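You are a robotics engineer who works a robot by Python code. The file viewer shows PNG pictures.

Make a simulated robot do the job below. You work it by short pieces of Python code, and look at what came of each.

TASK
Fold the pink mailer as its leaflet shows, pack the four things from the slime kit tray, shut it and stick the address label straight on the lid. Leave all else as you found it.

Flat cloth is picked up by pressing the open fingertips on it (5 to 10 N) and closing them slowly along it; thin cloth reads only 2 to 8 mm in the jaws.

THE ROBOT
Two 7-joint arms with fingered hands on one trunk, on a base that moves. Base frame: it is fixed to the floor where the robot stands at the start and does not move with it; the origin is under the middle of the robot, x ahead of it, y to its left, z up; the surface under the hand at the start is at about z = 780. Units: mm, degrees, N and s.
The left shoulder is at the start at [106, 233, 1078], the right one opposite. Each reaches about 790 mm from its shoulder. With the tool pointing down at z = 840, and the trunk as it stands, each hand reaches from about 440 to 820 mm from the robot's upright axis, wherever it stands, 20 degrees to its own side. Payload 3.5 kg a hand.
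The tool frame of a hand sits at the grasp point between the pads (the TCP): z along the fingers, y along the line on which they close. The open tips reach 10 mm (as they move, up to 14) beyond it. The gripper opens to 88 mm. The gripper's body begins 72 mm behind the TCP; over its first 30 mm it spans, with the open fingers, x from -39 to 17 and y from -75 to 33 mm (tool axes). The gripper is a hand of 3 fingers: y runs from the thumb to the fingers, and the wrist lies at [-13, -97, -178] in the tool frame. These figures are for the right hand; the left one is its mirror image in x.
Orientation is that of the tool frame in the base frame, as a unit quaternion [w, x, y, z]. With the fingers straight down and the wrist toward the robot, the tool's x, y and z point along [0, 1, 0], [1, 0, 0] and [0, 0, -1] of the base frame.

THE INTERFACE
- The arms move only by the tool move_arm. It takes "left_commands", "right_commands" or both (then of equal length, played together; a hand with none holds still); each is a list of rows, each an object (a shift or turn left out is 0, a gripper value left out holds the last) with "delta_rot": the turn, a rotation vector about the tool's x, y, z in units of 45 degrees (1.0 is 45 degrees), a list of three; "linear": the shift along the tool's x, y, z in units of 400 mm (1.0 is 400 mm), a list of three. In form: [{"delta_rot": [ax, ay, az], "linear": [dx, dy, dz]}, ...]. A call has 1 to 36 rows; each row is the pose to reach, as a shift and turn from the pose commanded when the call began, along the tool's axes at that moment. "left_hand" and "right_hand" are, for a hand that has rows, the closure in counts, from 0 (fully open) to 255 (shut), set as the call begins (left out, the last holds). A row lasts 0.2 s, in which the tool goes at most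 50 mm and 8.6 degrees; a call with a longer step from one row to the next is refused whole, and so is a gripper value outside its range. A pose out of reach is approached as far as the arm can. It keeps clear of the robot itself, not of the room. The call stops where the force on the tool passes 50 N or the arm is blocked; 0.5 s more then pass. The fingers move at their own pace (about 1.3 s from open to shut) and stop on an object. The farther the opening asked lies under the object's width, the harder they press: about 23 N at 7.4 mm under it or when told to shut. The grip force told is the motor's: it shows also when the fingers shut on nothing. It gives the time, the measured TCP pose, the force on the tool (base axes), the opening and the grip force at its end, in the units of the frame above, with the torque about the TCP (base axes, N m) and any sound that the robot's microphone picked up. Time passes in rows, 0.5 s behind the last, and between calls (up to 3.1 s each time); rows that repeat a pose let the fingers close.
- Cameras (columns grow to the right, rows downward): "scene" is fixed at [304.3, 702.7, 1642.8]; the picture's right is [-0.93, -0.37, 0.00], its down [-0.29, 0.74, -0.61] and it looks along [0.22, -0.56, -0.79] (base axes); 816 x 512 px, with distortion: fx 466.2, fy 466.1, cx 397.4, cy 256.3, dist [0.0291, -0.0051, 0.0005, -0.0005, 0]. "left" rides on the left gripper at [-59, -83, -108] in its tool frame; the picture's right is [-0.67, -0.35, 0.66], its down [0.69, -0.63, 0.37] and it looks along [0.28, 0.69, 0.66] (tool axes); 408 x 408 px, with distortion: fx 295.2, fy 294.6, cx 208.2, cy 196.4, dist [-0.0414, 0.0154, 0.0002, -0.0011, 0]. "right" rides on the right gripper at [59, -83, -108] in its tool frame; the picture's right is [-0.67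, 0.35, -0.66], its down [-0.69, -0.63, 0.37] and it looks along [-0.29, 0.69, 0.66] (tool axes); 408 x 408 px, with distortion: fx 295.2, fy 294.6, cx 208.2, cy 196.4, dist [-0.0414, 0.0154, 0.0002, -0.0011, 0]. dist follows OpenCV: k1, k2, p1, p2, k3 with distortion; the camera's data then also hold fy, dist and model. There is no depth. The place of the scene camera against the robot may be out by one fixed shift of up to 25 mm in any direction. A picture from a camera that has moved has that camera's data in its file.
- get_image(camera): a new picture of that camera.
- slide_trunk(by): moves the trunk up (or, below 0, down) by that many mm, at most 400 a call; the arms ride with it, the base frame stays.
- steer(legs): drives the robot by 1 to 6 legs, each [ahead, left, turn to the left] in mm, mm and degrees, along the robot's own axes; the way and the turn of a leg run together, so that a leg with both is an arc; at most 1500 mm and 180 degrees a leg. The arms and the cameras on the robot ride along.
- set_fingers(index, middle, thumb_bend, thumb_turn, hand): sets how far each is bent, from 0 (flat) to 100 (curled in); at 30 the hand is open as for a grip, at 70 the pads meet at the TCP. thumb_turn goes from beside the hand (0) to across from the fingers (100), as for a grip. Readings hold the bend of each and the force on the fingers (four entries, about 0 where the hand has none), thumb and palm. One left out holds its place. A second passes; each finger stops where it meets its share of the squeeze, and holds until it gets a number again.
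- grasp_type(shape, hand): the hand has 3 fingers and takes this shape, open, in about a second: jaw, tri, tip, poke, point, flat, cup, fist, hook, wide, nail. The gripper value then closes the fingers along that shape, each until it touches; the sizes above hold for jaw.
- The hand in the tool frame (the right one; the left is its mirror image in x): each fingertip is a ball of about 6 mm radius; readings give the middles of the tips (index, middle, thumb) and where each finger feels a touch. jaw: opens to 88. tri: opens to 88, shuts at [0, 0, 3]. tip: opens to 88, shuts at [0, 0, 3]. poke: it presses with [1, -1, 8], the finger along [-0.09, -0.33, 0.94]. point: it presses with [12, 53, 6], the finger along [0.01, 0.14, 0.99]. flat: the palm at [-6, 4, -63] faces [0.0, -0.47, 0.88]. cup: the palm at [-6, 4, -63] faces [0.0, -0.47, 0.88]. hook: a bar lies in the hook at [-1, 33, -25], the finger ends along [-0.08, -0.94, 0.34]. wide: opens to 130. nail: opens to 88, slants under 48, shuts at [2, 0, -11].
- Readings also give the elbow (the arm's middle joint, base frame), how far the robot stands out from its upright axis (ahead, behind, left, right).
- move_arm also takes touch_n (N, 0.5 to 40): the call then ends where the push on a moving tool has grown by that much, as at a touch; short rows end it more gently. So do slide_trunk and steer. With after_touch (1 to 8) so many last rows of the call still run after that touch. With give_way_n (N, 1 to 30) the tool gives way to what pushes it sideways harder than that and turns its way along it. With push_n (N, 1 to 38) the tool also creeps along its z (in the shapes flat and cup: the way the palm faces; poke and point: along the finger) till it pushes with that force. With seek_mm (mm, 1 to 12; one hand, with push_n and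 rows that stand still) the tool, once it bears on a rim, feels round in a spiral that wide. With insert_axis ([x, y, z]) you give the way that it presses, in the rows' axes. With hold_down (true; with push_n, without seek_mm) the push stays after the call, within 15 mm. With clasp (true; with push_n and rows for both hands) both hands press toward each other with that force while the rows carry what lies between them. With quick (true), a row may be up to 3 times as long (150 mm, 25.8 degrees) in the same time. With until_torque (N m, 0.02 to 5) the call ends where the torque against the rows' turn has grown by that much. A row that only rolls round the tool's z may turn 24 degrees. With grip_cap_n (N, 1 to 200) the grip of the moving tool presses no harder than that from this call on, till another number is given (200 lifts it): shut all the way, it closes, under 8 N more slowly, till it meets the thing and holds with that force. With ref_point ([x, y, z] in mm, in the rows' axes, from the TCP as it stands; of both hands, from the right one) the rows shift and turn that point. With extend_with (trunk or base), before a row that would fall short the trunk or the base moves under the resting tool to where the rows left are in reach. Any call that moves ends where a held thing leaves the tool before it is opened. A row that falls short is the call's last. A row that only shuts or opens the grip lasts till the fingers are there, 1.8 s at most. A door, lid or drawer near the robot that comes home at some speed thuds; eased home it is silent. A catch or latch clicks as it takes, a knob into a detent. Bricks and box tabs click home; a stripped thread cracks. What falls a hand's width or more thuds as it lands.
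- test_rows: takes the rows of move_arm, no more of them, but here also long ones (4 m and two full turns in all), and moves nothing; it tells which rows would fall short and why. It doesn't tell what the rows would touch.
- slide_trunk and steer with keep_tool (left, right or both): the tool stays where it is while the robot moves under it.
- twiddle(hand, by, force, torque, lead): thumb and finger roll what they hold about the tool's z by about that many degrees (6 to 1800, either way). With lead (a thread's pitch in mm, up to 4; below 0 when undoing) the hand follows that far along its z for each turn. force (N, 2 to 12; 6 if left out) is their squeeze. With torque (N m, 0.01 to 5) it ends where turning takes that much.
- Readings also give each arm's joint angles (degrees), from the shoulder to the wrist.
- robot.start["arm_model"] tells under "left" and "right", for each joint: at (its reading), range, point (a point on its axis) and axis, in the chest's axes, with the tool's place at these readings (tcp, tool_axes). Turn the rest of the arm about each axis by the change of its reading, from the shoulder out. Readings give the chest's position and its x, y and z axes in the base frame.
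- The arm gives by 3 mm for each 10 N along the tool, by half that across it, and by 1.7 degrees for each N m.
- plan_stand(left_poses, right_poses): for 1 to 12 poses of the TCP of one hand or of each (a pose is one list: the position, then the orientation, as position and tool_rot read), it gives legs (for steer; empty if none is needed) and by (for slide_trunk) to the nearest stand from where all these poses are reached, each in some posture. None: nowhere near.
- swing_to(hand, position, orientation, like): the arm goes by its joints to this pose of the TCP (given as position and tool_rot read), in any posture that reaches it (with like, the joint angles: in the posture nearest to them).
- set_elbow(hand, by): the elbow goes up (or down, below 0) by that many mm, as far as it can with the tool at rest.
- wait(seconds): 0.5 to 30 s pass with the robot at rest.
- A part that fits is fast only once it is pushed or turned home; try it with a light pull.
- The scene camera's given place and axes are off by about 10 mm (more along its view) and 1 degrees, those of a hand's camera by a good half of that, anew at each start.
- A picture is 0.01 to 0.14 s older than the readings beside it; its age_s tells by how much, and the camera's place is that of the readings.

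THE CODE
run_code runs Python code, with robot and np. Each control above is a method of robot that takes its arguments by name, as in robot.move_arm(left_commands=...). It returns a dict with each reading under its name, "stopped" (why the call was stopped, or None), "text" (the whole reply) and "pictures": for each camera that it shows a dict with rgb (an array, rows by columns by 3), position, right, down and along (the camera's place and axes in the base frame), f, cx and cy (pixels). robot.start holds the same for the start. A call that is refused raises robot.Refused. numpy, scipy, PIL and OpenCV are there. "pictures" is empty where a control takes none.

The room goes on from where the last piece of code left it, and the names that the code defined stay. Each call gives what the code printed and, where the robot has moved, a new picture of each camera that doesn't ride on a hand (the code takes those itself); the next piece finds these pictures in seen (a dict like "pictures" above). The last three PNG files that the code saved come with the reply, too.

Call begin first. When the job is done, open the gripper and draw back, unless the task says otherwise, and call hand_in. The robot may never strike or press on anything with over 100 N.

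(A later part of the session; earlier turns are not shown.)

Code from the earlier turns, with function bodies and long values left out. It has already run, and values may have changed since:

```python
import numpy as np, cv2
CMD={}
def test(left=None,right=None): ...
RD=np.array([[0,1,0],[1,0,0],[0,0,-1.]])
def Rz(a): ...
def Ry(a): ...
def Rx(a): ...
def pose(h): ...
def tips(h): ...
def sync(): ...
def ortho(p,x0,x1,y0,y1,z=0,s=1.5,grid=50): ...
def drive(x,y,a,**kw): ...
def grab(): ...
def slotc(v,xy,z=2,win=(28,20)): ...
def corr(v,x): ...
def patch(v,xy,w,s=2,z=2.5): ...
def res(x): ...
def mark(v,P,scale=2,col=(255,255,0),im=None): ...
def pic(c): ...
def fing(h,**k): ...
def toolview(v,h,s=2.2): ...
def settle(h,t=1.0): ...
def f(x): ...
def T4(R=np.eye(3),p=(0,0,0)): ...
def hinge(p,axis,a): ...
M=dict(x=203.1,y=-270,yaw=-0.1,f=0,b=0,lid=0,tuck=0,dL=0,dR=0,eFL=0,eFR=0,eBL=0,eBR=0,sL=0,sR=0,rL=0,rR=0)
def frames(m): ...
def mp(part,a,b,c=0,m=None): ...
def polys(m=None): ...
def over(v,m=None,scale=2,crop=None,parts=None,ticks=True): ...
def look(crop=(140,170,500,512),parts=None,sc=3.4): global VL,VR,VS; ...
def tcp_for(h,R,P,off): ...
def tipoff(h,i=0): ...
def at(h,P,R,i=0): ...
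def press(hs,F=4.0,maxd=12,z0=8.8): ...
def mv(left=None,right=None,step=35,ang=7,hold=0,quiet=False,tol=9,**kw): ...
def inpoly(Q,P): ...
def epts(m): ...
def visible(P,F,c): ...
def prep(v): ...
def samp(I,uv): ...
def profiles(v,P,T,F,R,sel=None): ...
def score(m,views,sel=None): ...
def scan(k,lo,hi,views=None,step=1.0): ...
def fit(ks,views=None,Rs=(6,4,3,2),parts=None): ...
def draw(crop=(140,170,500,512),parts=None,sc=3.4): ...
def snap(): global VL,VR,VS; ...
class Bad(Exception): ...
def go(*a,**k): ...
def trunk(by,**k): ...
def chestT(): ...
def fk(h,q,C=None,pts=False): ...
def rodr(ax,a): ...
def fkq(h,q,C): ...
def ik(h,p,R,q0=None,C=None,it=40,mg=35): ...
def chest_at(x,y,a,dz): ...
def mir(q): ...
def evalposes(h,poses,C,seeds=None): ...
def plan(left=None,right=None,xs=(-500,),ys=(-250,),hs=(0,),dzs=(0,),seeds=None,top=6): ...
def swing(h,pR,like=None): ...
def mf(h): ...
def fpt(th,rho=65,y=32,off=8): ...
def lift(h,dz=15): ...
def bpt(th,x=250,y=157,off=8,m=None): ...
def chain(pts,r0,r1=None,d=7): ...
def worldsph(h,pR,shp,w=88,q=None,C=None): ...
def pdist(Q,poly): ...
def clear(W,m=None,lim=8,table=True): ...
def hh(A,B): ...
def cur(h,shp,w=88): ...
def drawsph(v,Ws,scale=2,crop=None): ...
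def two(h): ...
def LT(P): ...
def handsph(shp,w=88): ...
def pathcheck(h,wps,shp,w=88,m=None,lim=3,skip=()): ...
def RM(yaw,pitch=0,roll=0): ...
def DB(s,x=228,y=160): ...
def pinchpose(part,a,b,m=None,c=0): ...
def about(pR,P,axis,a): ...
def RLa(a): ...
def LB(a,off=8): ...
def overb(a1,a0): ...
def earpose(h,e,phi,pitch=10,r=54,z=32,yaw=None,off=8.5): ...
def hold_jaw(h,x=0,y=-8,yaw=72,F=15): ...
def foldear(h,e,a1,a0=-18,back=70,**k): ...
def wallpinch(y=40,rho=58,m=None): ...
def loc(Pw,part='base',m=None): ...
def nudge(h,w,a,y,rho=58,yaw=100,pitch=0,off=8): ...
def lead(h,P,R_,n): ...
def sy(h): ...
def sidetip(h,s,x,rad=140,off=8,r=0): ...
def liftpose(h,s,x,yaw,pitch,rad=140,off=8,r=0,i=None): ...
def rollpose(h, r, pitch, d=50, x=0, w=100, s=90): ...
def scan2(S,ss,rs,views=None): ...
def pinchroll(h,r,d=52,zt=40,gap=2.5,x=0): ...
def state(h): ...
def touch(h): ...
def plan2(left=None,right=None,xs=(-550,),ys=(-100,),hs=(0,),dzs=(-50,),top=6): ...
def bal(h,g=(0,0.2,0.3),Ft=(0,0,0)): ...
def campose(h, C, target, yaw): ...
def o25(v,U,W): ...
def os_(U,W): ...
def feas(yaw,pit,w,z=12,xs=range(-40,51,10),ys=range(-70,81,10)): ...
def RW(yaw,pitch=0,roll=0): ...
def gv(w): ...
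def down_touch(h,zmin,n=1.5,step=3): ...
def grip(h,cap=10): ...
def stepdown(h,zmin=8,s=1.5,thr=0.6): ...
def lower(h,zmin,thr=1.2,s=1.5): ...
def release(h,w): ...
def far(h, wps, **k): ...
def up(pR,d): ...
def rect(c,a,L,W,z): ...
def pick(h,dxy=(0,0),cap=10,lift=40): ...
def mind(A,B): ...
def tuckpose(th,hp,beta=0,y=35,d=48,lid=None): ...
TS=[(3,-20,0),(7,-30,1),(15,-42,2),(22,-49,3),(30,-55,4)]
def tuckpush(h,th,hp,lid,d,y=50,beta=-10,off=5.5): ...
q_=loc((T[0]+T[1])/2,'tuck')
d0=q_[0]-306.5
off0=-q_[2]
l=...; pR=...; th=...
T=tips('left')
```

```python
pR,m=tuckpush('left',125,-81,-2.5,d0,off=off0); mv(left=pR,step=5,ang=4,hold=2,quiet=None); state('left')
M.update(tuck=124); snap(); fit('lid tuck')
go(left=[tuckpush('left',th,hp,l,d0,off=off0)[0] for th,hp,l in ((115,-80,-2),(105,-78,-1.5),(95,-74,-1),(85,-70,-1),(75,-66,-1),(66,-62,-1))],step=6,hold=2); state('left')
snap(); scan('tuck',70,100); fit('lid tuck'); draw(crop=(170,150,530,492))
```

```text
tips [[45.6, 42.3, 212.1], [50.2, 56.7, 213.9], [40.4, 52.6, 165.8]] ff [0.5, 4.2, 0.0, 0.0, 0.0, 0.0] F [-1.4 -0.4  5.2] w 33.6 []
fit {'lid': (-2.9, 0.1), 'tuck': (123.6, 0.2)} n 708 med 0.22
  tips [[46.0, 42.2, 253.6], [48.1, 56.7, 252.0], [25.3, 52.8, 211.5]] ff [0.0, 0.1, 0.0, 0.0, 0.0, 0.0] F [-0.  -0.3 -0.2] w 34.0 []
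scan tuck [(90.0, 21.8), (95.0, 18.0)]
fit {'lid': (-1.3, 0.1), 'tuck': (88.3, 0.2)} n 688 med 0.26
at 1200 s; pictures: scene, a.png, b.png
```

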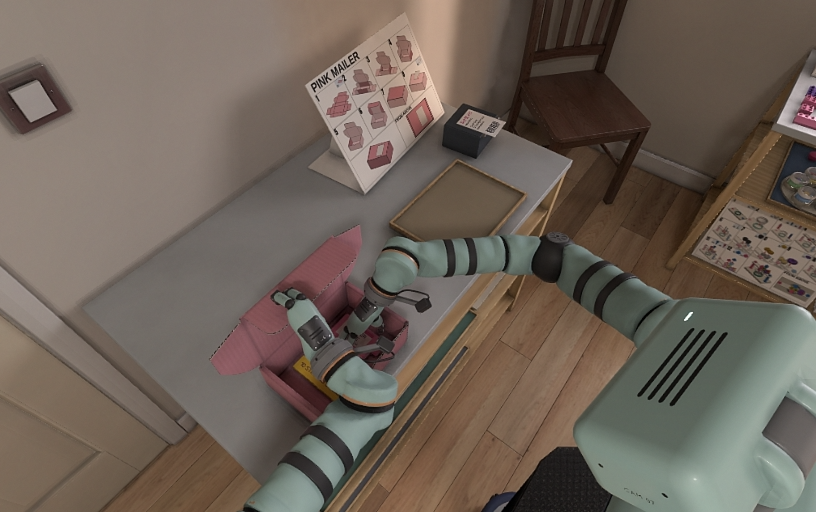

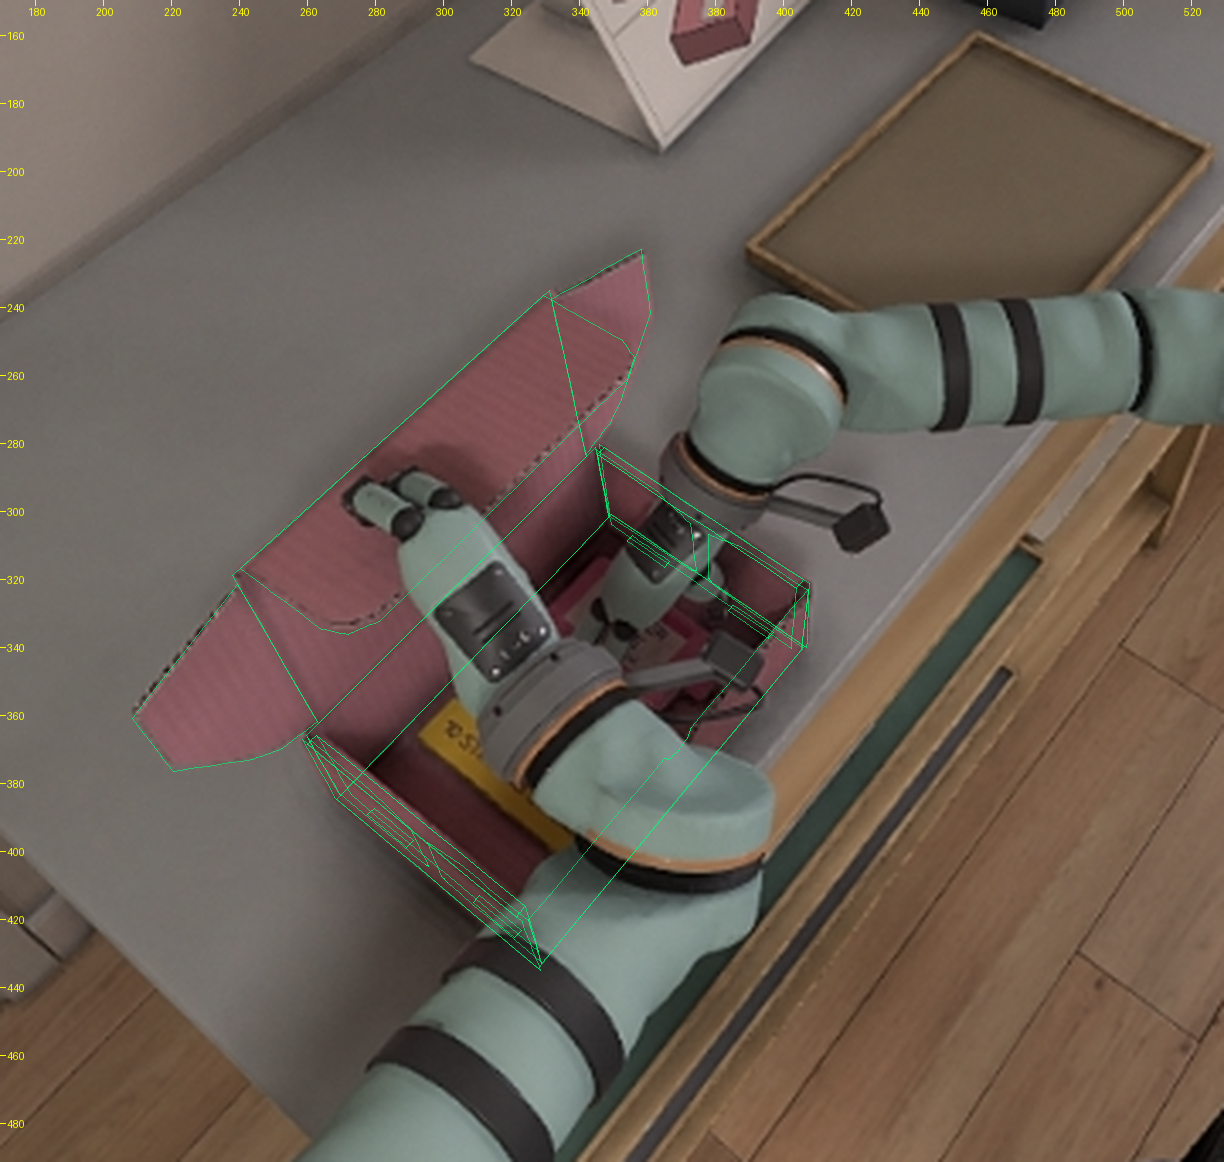

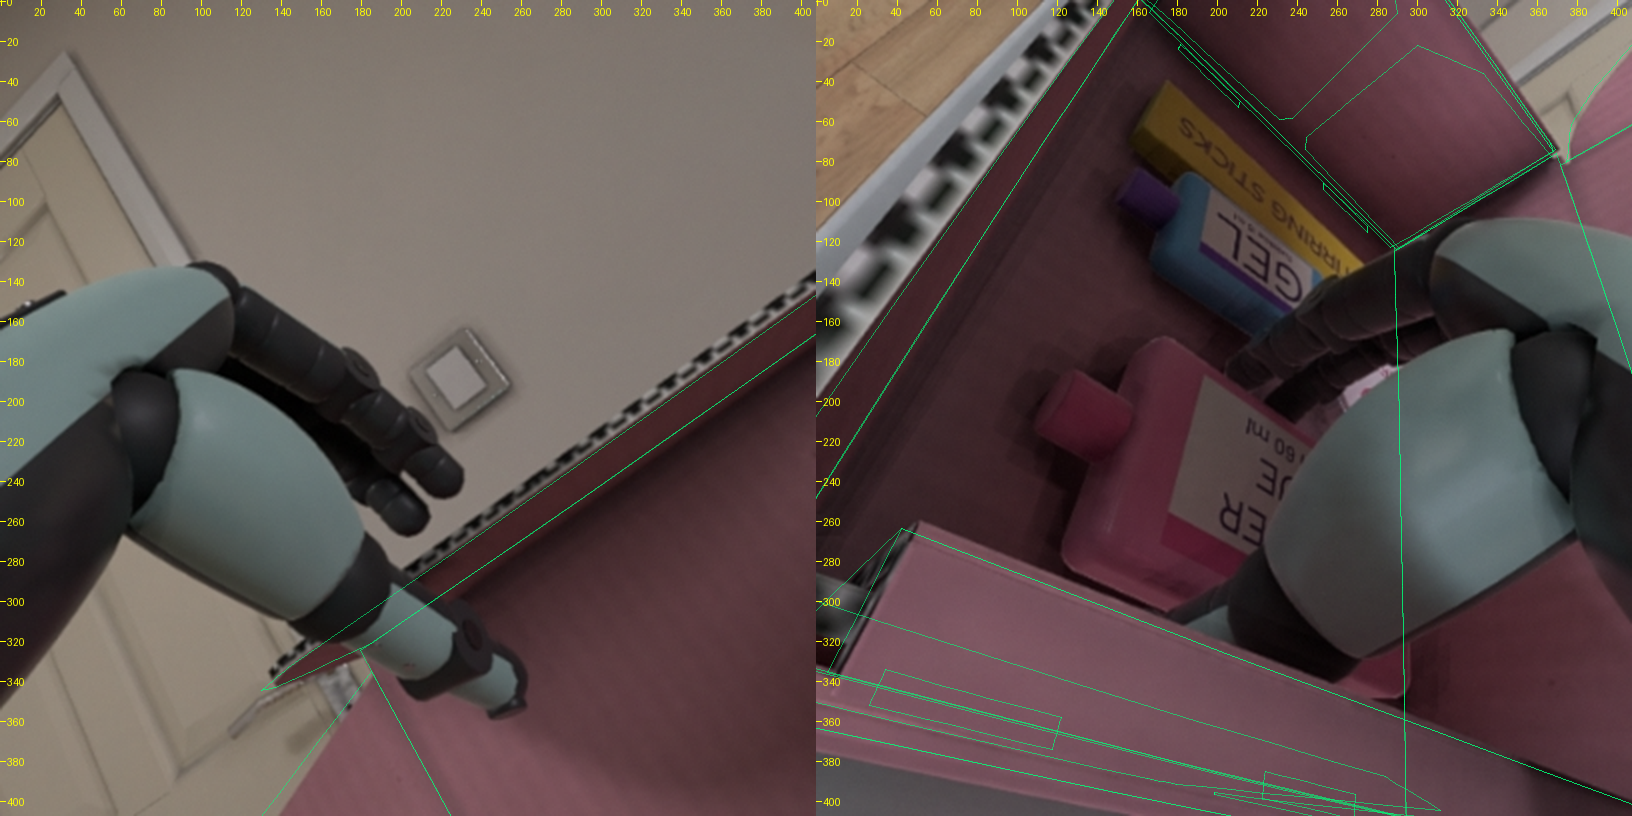

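```python
M['tuck']=86.5
c=CMD['left']
wp=[(c[0]+[-85,5,0],c[1]),(np.array([-30,-40,270.]),RW(-35,-35,0)),(np.array([40,60,210.]),RW(-80,-15,0))]
print(pathcheck('left',wp,'jaw',w=50)); test(left=wp)
far('left',wp)
mv(left=(CMD['left'][0],None),left_hand=0,hold=4,quiet=None)
fing('left',index=0,middle=0,thumb_bend=32,thumb_turn=100); settle('left',2.5)
def dustpose(h,phi,lid,a=230,r=50,yaw=None,pitch=-12,off=8):
    S='L' if h=='left' else 'R'; sg=1 if S=='L' else -1; e='d'+S
    yaw=-sg*np.interp(phi,[0,40,90,130],[100,95,88,80]) if yaw is None else yaw
    m={**M,e:phi,'lid':lid}; R_=RM(yaw,pitch)
    P=mp(e,a,sg*(107.7+r),-off,m); n=-frames(m)[e][:3,2]
    T=[tipoff(h,0),tipoff(h,1)]
    d=[(R_@t)@n for t in T]; wgt=1/(1+np.exp((d[0]-d[1])/2)); ref=T[0]*wgt+T[1]*(1-wgt)
    p_=P-R_@ref; p_+=n*((R_@ref)@n-min(d))
    return (p_,R_),m
DS=[(-18,-1),(0,-1),(10,4),(25,9),(45,11),(70,10),(90,9),(110,7),(132,5)]
for phi,l in DS:
    pR,m=dustpose('left',phi,l); q,e,mg=ik('left',*pR); print(phi,np.round(pR[0]),clear(worldsph('left',pR,'two'),m,4),round(e,1),round(mg),round(q[3]),[c for c in clear(worldsph('right',pose('right'),'jaw',72),m,8) if c[1] not in('base','table')])
```

```text
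path left margin -12 {('thumb', 'tuck'): 2}
{('thumb', 'tuck'): 2}
every row is in reach
left fingertips at the last pose, as now bent (base frame): [[556.0, 683.0, 989.0], [571.0, 681.0, 988.0], [572.0, 727.0, 976.0]]
far err [-0.2  0.7  0.7] -> [-0.2  0.7  0.7]
left bend [17.0, 5.0, 33.0, 98.0] tips [[-7.9, 64.2, -4.9], [8.5, 84.4, -12.2], [-0.2, -48.1, 2.0]] ff [0.1, 0.0, 0.0, 0.0, 0.0, 0.0] None
left fingers [0.0, 0.0, 32.0, 99.0] [[-10.8, 80.7, -21.8], [9.1, 89.5, -15.8], [-0.2, -48.1, 2.0]] 116.3
-18 [222. -17. 115.] [('idx', 'dL', -1)] 66.3 18 24 [('thumb', 'rR', 7)]
0 [207. -13. 116.] [('idx', 'dL', 2)] 54.0 20 24 [('thumb', 'rR', 7)]
10 [190. -12. 116.] [('idx', 'dL', 2)] 36.4 22 24 [('thumb', 'rR', 7)]
25 [168. -13. 114.] [('idx', 'dL', 2)] 14.6 22 24 [('thumb', 'rR', 7)]
45 [146. -19. 111.] [('idx', 'dL', 1)] 0.0 33 35 [('thumb', 'rR', 7)]
70 [114. -28. 112.] [('mid', 'dL', 1)] 0.0 30 60 [('thumb', 'rR', 7)]
90 [102. -44. 113.] [('mid', 'dL', 1)] 0.0 31 68 [('thumb', 'rR', 7)]
110 [ 98. -62. 115.] [('mid', 'dL', 1)] 0.0 32 74 [('thumb', 'rR', 7)]
132 [103. -82. 118.] [('mid', 'dL', 1)] 0.0 33 77 [('thumb', 'rR', 7)]
at 1215 s; pictures: scene
```

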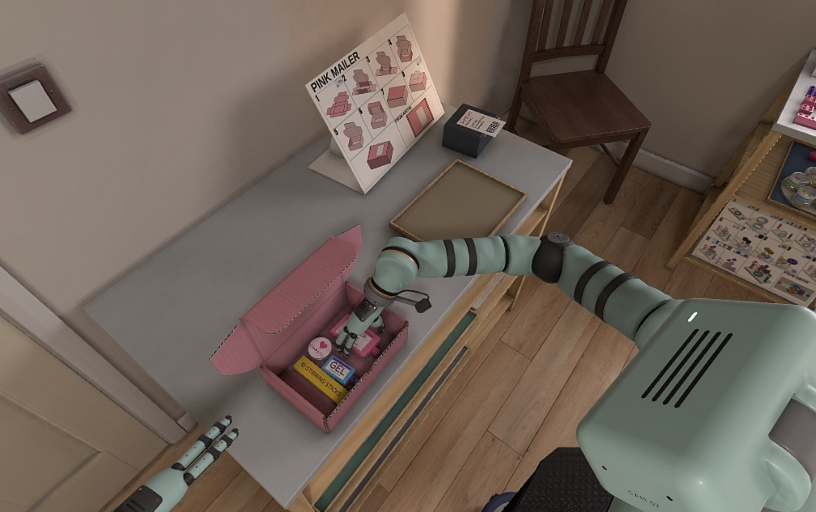

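```python
Lp=[dustpose('left',phi,l)[0] for phi,l in DS]
Lp=[(Lp[0][0]+[0,45,0],Lp[0][1])]+Lp
o=plan2(Lp,[pose('right')],xs=(-490,-460,-430),ys=(-230,-180,-130),hs=(-15,-8,0),dzs=(-50,0),top=8)
```

```text
29 (-430, -130, -8, 0) {'left': (29, [72, 40, -8, 50, 135, -129, -29], [50, 36, -8, 108, 109, -105, 9]), 'right': (49, [66, 50, -50, 93, -109, 73, 123], [66, 50, -50, 93, -109, 73, 123])}
26 (-460, -130, -15, 0) {'left': (26, [69, 47, -3, 46, 135, -132, -31], [45, 39, 1, 107, 111, -108, 8]), 'right': (54, [76, 36, -55, 74, -107, 76, 112], [76, 36, -55, 74, -107, 76, 112])}
24 (-430, -130, 0, -50) {'left': (24, [87, 34, -12, 44, 137, -133, -24], [66, 30, -12, 104, 113, -112, 16]), 'right': (33, [61, 68, -39, 110, -106, 74, 132], [61, 68, -39, 110, -106, 74, 132])}
24 (-430, -130, -15, 0) {'left': (24, [61, 50, -3, 61, 140, -128, -25], [41, 40, 2, 114, 111, -108, 12]), 'right': (54, [72, 40, -54, 85, -109, 75, 118], [72, 40, -54, 85, -109, 75, 118])}
24 (-430, -180, -8, 0) {'left': (24, [72, 45, -8, 46, 140, -134, -31], [46, 39, -1, 108, 115, -110, 6]), 'right': (42, [68, 44, -52, 93, -114, 72, 130], [68, 44, -52, 93, -114, 72, 130])}
24 (-460, -130, -8, -50) {'left': (24, [84, 43, -10, 44, 140, -135, -25], [61, 39, -6, 105, 115, -111, 15]), 'right': (48, [75, 52, -48, 93, -108, 79, 123], [75, 52, -48, 93, -108, 79, 123])}
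20 (-430, -130, -8, -50) {'left': (20, [76, 46, -9, 60, 144, -132, -18], [58, 41, -6, 112, 116, -110, 19]), 'right': (42, [71, 55, -46, 102, -109, 78, 128], [71, 55, -46, 102, -109, 78, 128])}
20 (-430, -180, 0, -50) {'left': (20, [88, 39, -14, 40, 143, -138, -27], [63, 37, -9, 105, 119, -112, 13]), 'right': (32, [66, 61, -43, 110, -113, 74, 140], [66, 61, -43, 110, -113, 74, 140])}
at 1215 s; pictures: none, as the robot has not moved
```

```python
def unhold(h):
    go(**{h:(CMD[h][0]+[0,0,10],None)},step=5,hold=2); sy(h); c=CMD[h]; sg=1 if h=='right' else -1
    wp=[(c[0]+[0,0,25],None),(c[0]+[-25,4*sg,70],None),(c[0]+[-40,4*sg,115],None),(c[0]+[-150,-20*sg,135],None)]
    w=pathcheck(h,wp,'jaw',w=72 if h=='right' else 88,lim=3); w={k:v for k,v in w.items() if k[1] not in('base','table')}; assert not w
    go(**{h:wp},step=20,hold=1)
def hold_r(F=14):
    R_=RM(74,-0.6)
    wp=[(mp('base',-110,-55,140),R_),(mp('base',-40,-54,125),R_)]
    wp2=[(mp('base',-28,-55,80),R_),(mp('base',-11,-58,38),R_)]
    w=pathcheck('right',wp+wp2,'jaw',w=72,lim=3); assert not w
    far('right',wp,right_hand=gv(72)); go(right=wp2,step=15,hold=2)
    T=np.array([loc(t) for t in tips('right')]); e=np.array([-3,-17.5])-T[0,:2]; print(T,e)
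    d=Rz(M['yaw'])@np.r_[e,-(tips('right')[:,2].min()-13)]
    go(right=(CMD['right'][0]+d*[1,1,0],None),hold=1); go(right=(CMD['right'][0]+d*[0,0,1],None),step=6,hold=2)
    press(['right'],F=F,maxd=18); state('right')
unhold('right')
drive(-432,-140,-8); print(pose('left')[0],pose('right')[0])
snap(); fit('x y yaw lid tuck dL dR')
hold_r()
```

```text
t 1215.8 stopped: stopped in row 4 (right hand): the held thing left the tool; the commanded pose is now the measured one ["right joints allow a turn about the tool's z of: [40.0, -60.0]", 'stopped in row 4 (right hand): the held thing left the tool; the commanded pose is now the measured one']
  right [  87.2 -303.3   17. ] F [ 0.6  1.1 -0.2] w 71.2 ff [0.0, 0.0, 0.0, 0.1, 0.0, 0.1] j [72, 43, -51, 81, -112, 72, 128]
Traceback (most recent call last):
  File "code166", line 17, in <module>
    unhold('right')
    ~~~~~~^^^^^^^^^
  File "code166", line 3, in unhold
    go(**{h:(CMD[h][0]+[0,0,10],None)},step=5,hold=2); sy(h); c=CMD[h]; sg=1 if h=='right' else -1
    ~~^^^^^^^^^^^^^^^^^^^^^^^^^^^^^^^^^^^^^^^^^^^^^^^
  File "code29", line 5, in go
    if r['bad']: raise Bad('move failed')
                 ^^^^^^^^^^^^^^^^^^^^^^^^
Bad: move failed
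at 1216 s; pictures: scene
```

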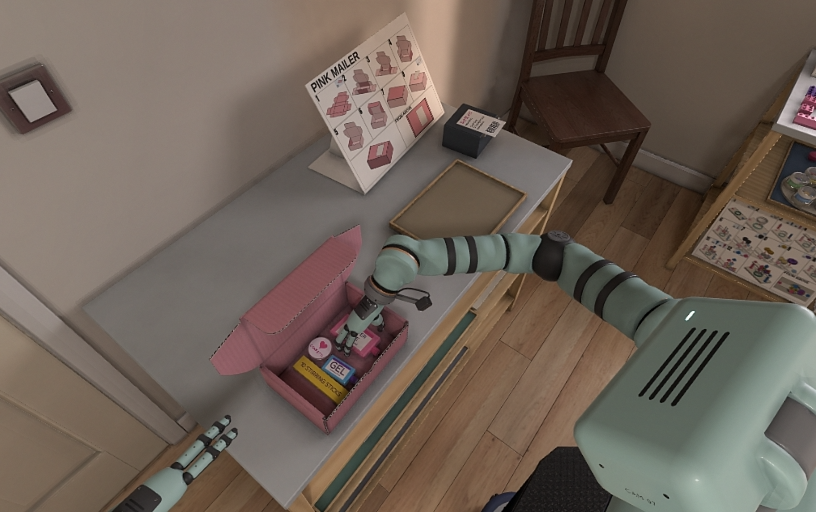

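```python
def unhold(h):
    mv(**{h:(CMD[h][0]+[0,0,8],None)},step=5,hold=2,quiet=None); sy(h); c=CMD[h]; sg=1 if h=='right' else -1
    wp=[(c[0]+[0,0,20],None),(c[0]+[-25,4*sg,65],None),(c[0]+[-40,4*sg,110],None),(c[0]+[-150,-20*sg,130],None)]
    w=pathcheck(h,wp,'jaw',w=72 if h=='right' else 88,lim=3); w={k:v for k,v in w.items() if k[1] not in('base','table')}; assert not w
    go(**{h:wp},step=20,hold=1)
unhold('right')
drive(-432,-140,-8); print(pose('left')[0],pose('right')[0])
snap(); fit('x y yaw lid tuck')
hold_r()
```

```text
path right margin 22 {}
stand [-429.8 -140.1   -8. ] None
[153.4  70.2 210.4] [  -2.5 -292.7  153.1]
fit {'x': (96.1, 0.1), 'y': (-243.1, 0.1), 'yaw': (0.4, 0.1), 'lid': (-1.6, 0.1), 'tuck': (83.2, 0.6)} n 1443 med 0.27
path right margin 22 {}
far err [-0.2  1.4  0.3] -> [-0.2  1.4  0.3]
[[ -5.2 -13.3  35.5]
 [  8.7 -16.8  36.1]
 [-23.  -96.   35.5]] [ 2.2 -4.2]
press right [  87.7 -305.3    6.8] [  94.5 -260.4    8. ] [ 0.8  1.3 10.4]
  tips [[-1.7, -17.3, 6.2], [11.6, -22.6, 6.7], [-20.6, -100.7, 6.8]] ff [0.1, 6.5, 0.1, 0.1, 10.9, 0.1] F [-0.   0.2 11.5] w 68.6 []
at 1231 s; pictures: scene
```

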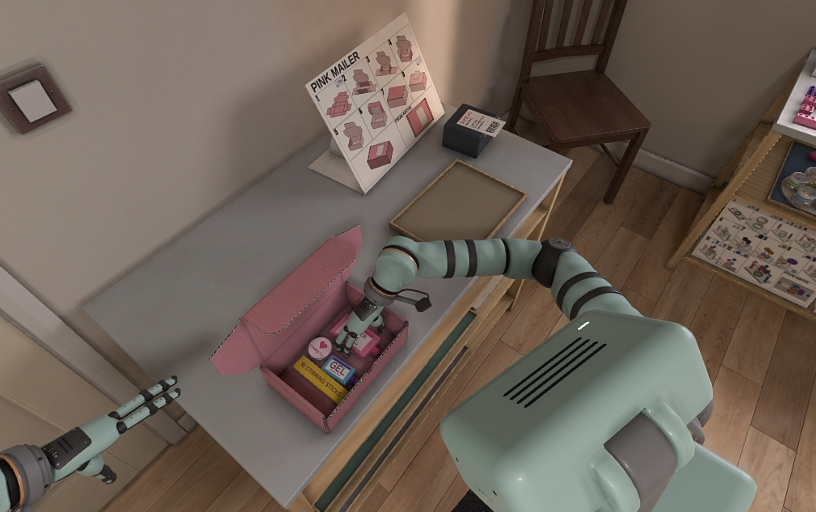

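```python
go(right=(CMD['right'][0]+[0,0.5,-1],None),hold=2); touch('right'); state('right')
p0=dustpose('left',-20,-1.5)[0]
wp=[(p0[0]+[0,55,30],p0[1]),(p0[0]+[0,45,0],p0[1])]
w=pathcheck('left',wp+[p0],'two'); assert not w
far('left',wp); go(left=p0,step=15,hold=1)
def dustrun(h,seq):
    go(**{h:[dustpose(h,phi,l)[0] for phi,l in seq]},step=6,ang=4,hold=2); state(h)
    e='dL' if h=='left' else 'dR'; M[e],M['lid']=seq[-1]; snap(); scan('lid',-8,25); scan(e,seq[-1][0]-25,seq[-1][0]+20); fit('lid tuck '+e); fit('x y yaw lid tuck '+e)
    T=tips(h); print('tip on flap',[np.round(loc(t,e),1).tolist() for t in T[:2]]); draw(crop=(170,150,530,492))
dustrun('left',[(0,-1.5),(5,2),(10,4),(18,7),(25,9),(35,10),(45,11)])
```

```text
touch [None, [11.4, -21.2, -0.4], [-22.9, -103.8, 1.2]] bend [37.0, 38.0, 37.0, 98.0] grip 0.2 tq [-0.08, 0.04, -0.02]
  tips [[-1.7, -17.4, 6.4], [11.6, -22.7, 6.9], [-19.2, -99.5, 6.4]] ff [0.0, 5.5, 0.0, 0.0, 7.3, 0.0] F [-0.6 -0.1 12.7] w 72.2 []
path left margin 12 {}
far err [ 0.9 -0.  -0.5] -> [ 0.9 -0.  -0.5]
  tips [[43.9, 149.1, 144.8], [56.6, 138.1, 142.4], [56.2, 269.2, 96.0]] ff [2.3, 0.0, 0.1, 0.0, 0.0, 0.0] F [1.8 1.6 1.2] w 114.5 []
scan lid [(13.0, 94.4), (-8.0, -43.8)]
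scan dL [(36.0, 26.6), (59.0, 19.8), (20.0, 7.7)]
fit {'lid': (13.0, 0.1), 'tuck': (83.0, 0.8), 'dL': (38.9, 0.4)} n 1110 med 0.37
fit {'x': (97.0, 0.1), 'y': (-242.8, 0.1), 'yaw': (0.6, 0.0), 'lid': (13.4, 0.1), 'tuck': (82.8, 0.9), 'dL': (39.2, 0.4)} n 1137 med 0.34
tip on flap [[228.1, 152.8, -9.6], [223.1, 136.7, -11.7]]
at 1239 s; pictures: scene, a.png, b.png
```

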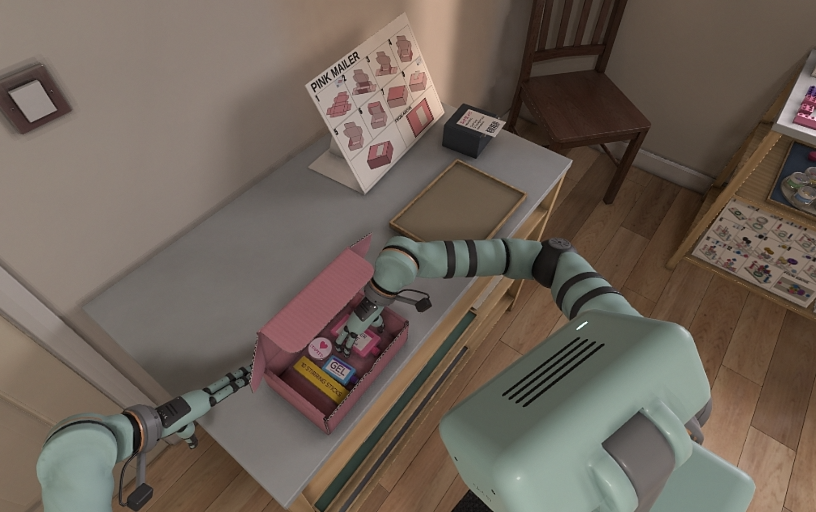

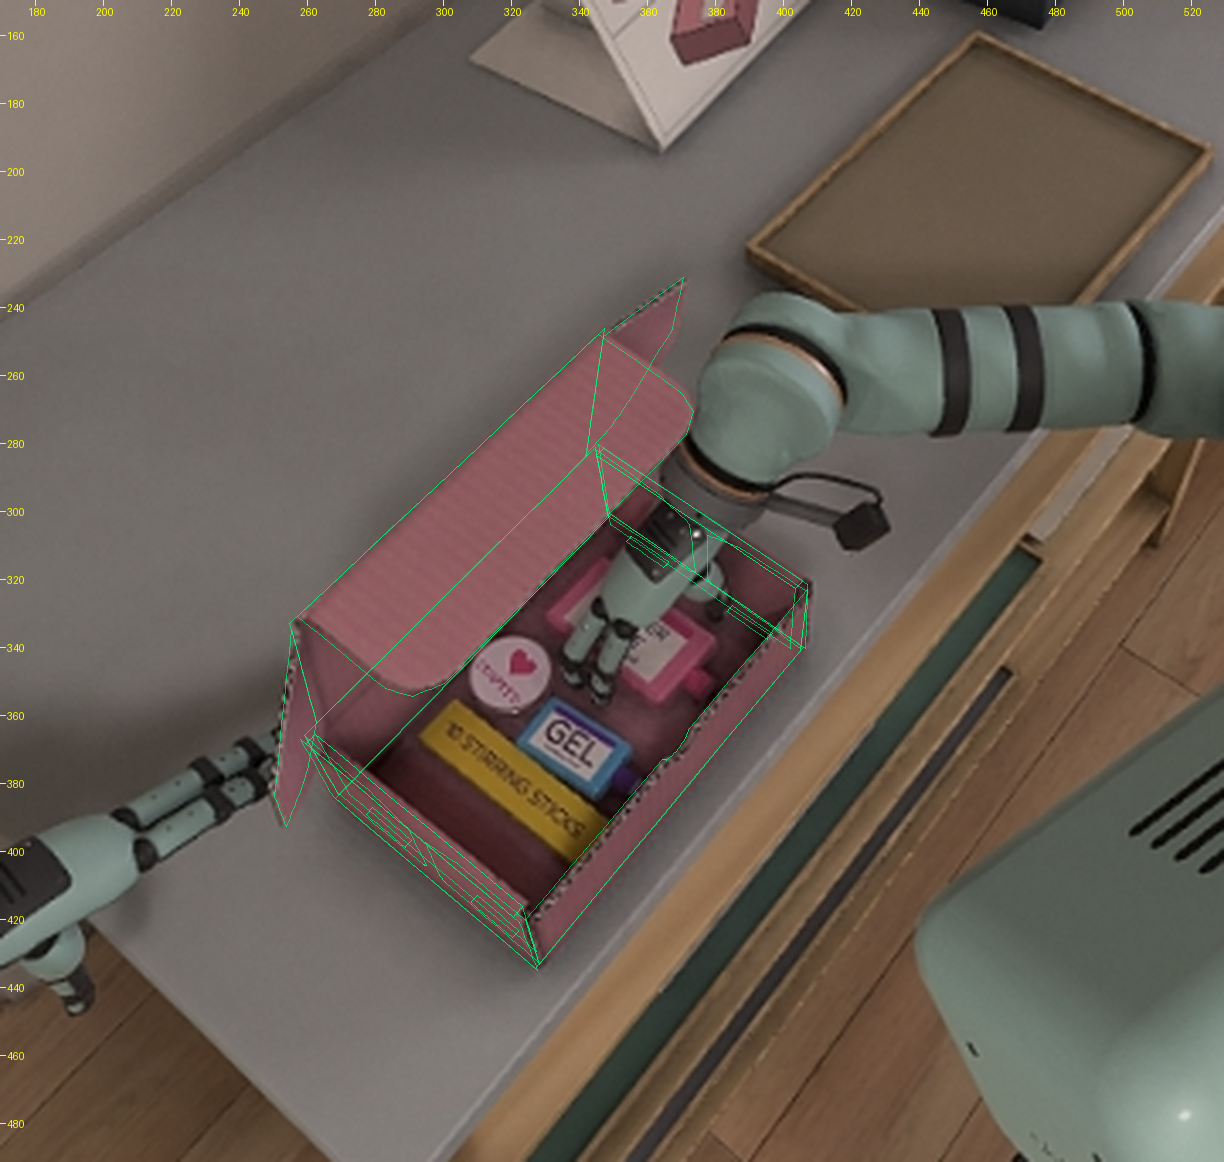

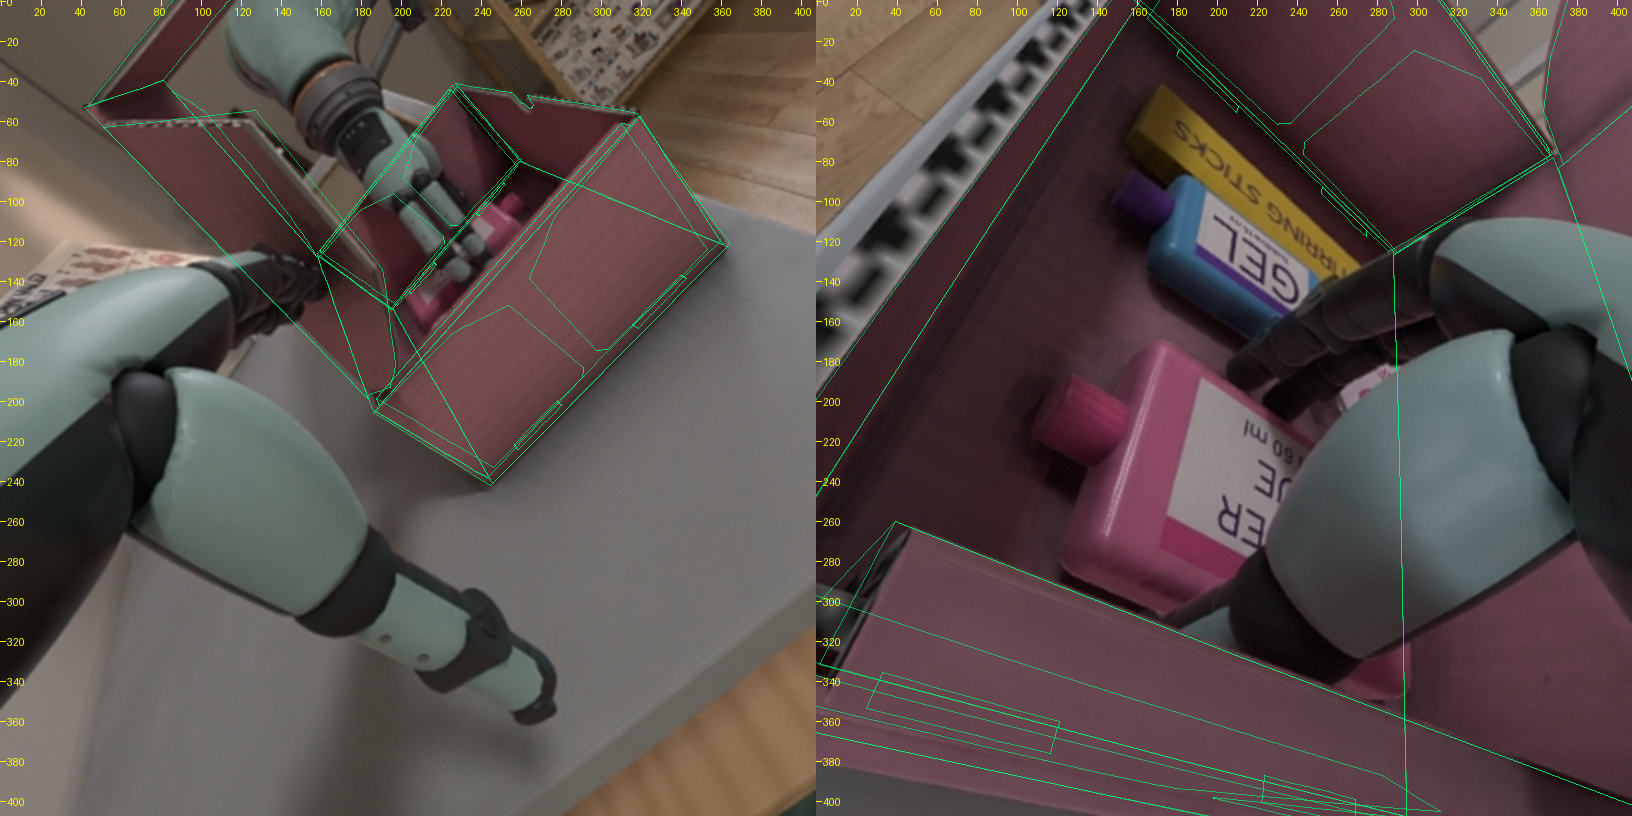

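```python
import inspect
look(crop=(170,150,530,492))
state('left'); state('right')
```

```text
  tips [[43.5, 148.7, 144.8], [56.1, 137.6, 142.4], [56.2, 268.7, 96.0]] ff [2.3, 0.0, 0.1, 0.0, 0.0, 0.0] F [1.8 1.6 1.2] w 114.5 []
  tips [[-4.9, -17.1, 7.1], [8.6, -21.0, 8.1], [-23.1, -100.4, 6.8]] ff [0.1, 7.6, 0.0, 0.0, 5.0, 0.0] F [-0.5 -0.2 12.6] w 71.9 []
at 1239 s; pictures: a.png, b.png
```

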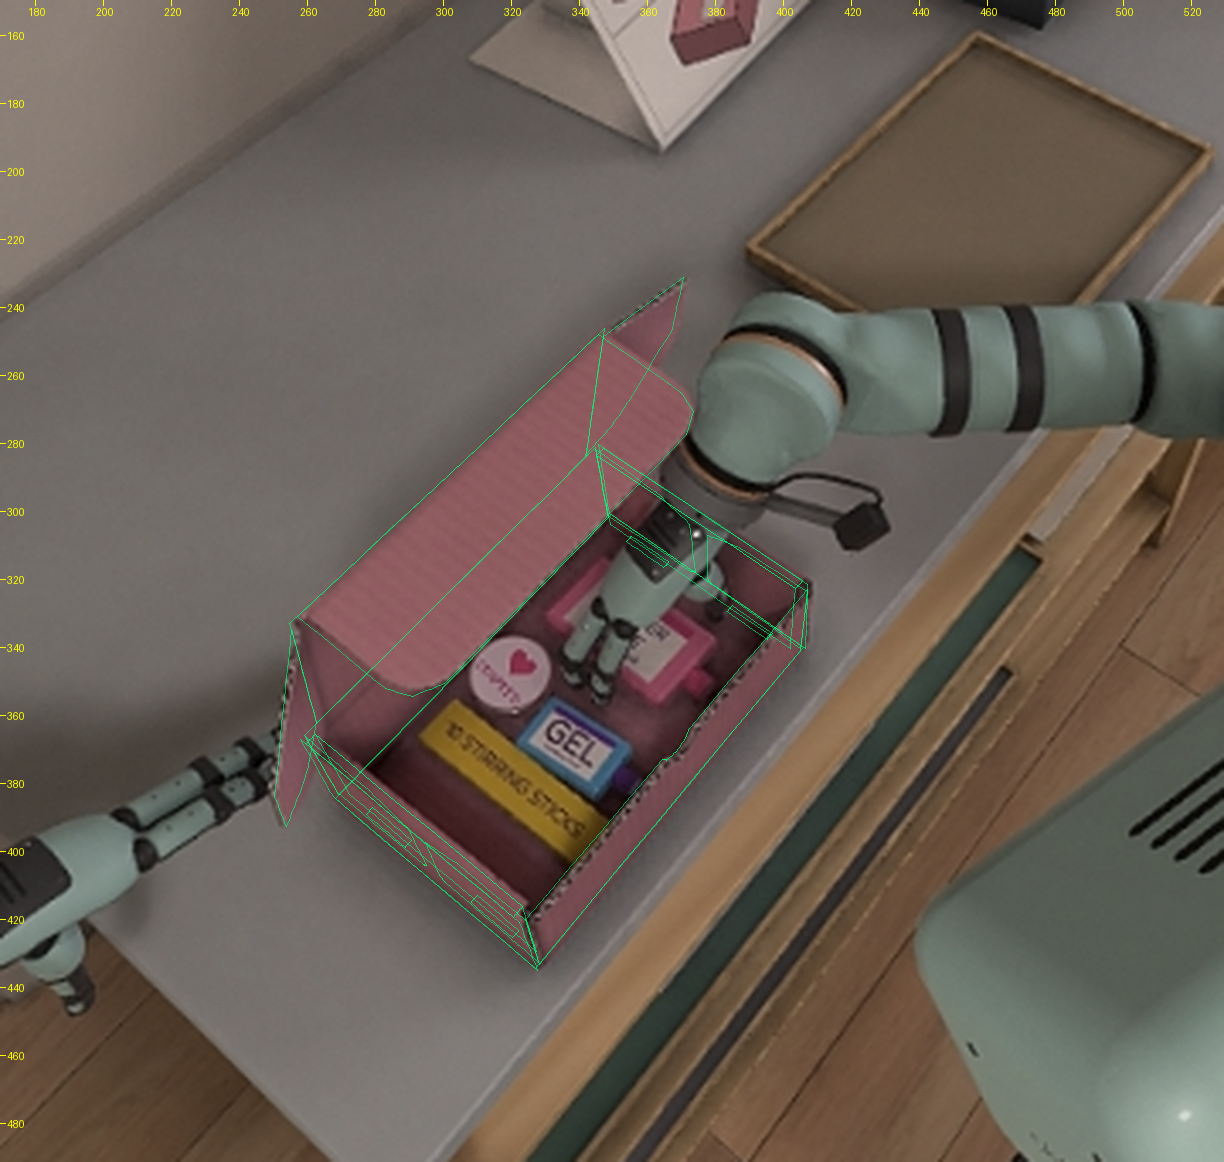

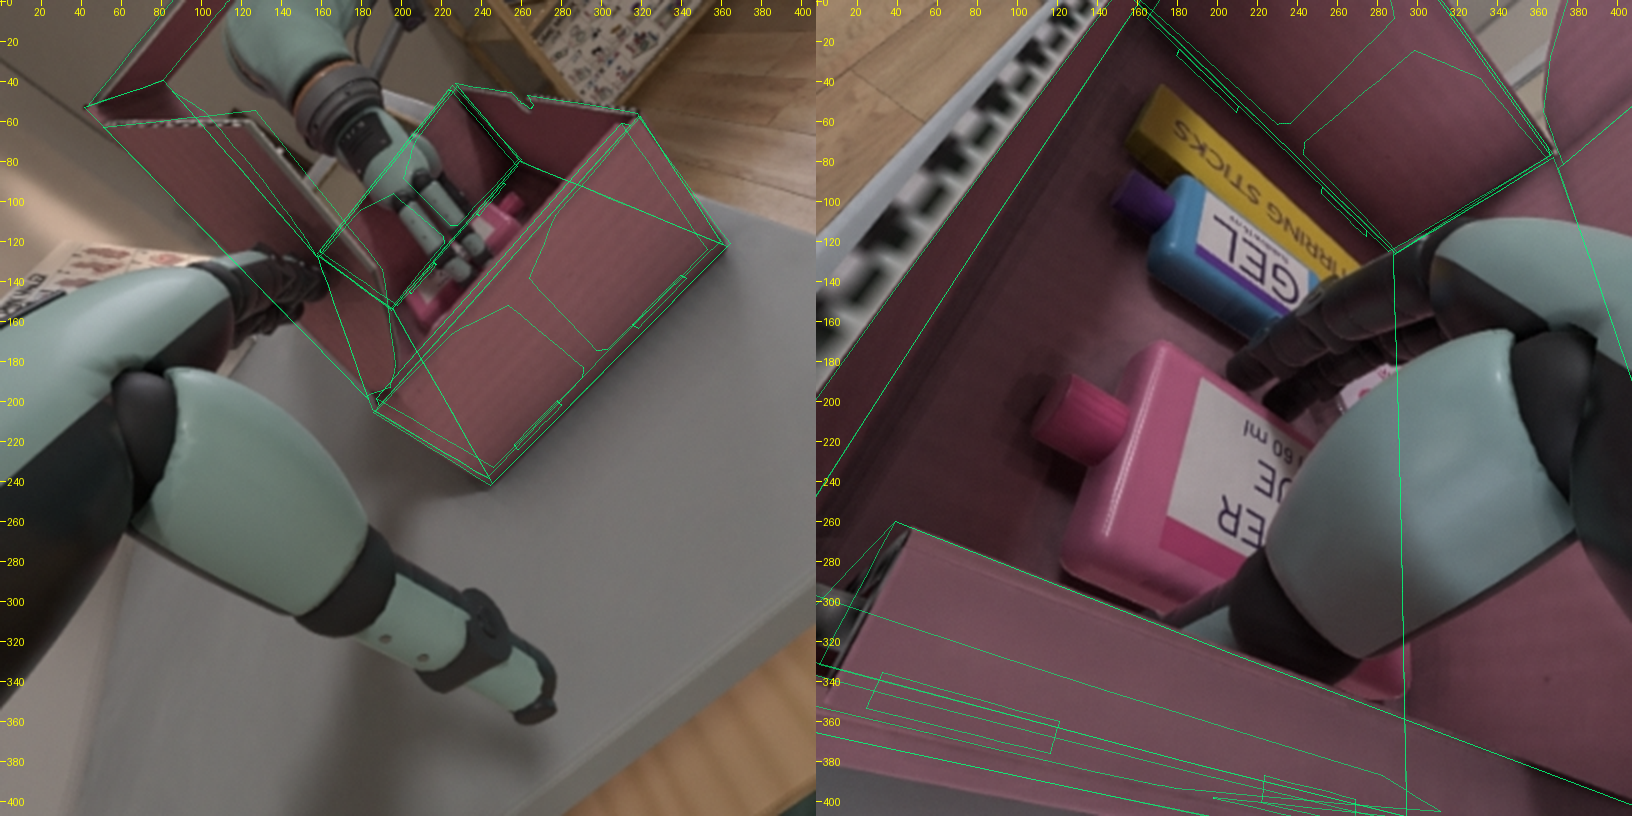

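```python
dustrun('left',[(55,13),(70,13)]); state('right')
```

```text
tips [[6.9, 141.1, 144.7], [21.3, 132.2, 139.3], [13.9, 262.5, 95.9]] ff [0.0, 1.6, 0.0, 0.0, 0.0, 0.0] F [0.4 2.1 0.8] w 116.0 []
scan lid [(11.0, 99.0), (-8.0, -32.0)]
scan dL [(68.0, 25.4), (46.0, 3.5)]
fit {'lid': (11.0, 0.1), 'tuck': (84.1, 0.4), 'dL': (67.6, 0.4)} n 1153 med 0.38
fit {'x': (96.8, 0.1), 'y': (-244.1, 0.2), 'yaw': (1.1, 0.1), 'lid': (10.7, 0.1), 'tuck': (85.2, 0.6), 'dL': (66.2, 0.4)} n 1168 med 0.29
tip on flap [[232.6, 175.8, -7.7], [224.9, 160.1, -4.9]]
  tips [[-4.5, -16.1, 7.2], [9.0, -20.1, 8.2], [-22.5, -98.1, 6.5]] ff [0.1, 6.2, 0.0, 0.1, 7.0, 0.0] F [ 0.4 -0.5 12.3] w 75.0 []
at 1243 s; pictures: scene, a.png, b.png
```

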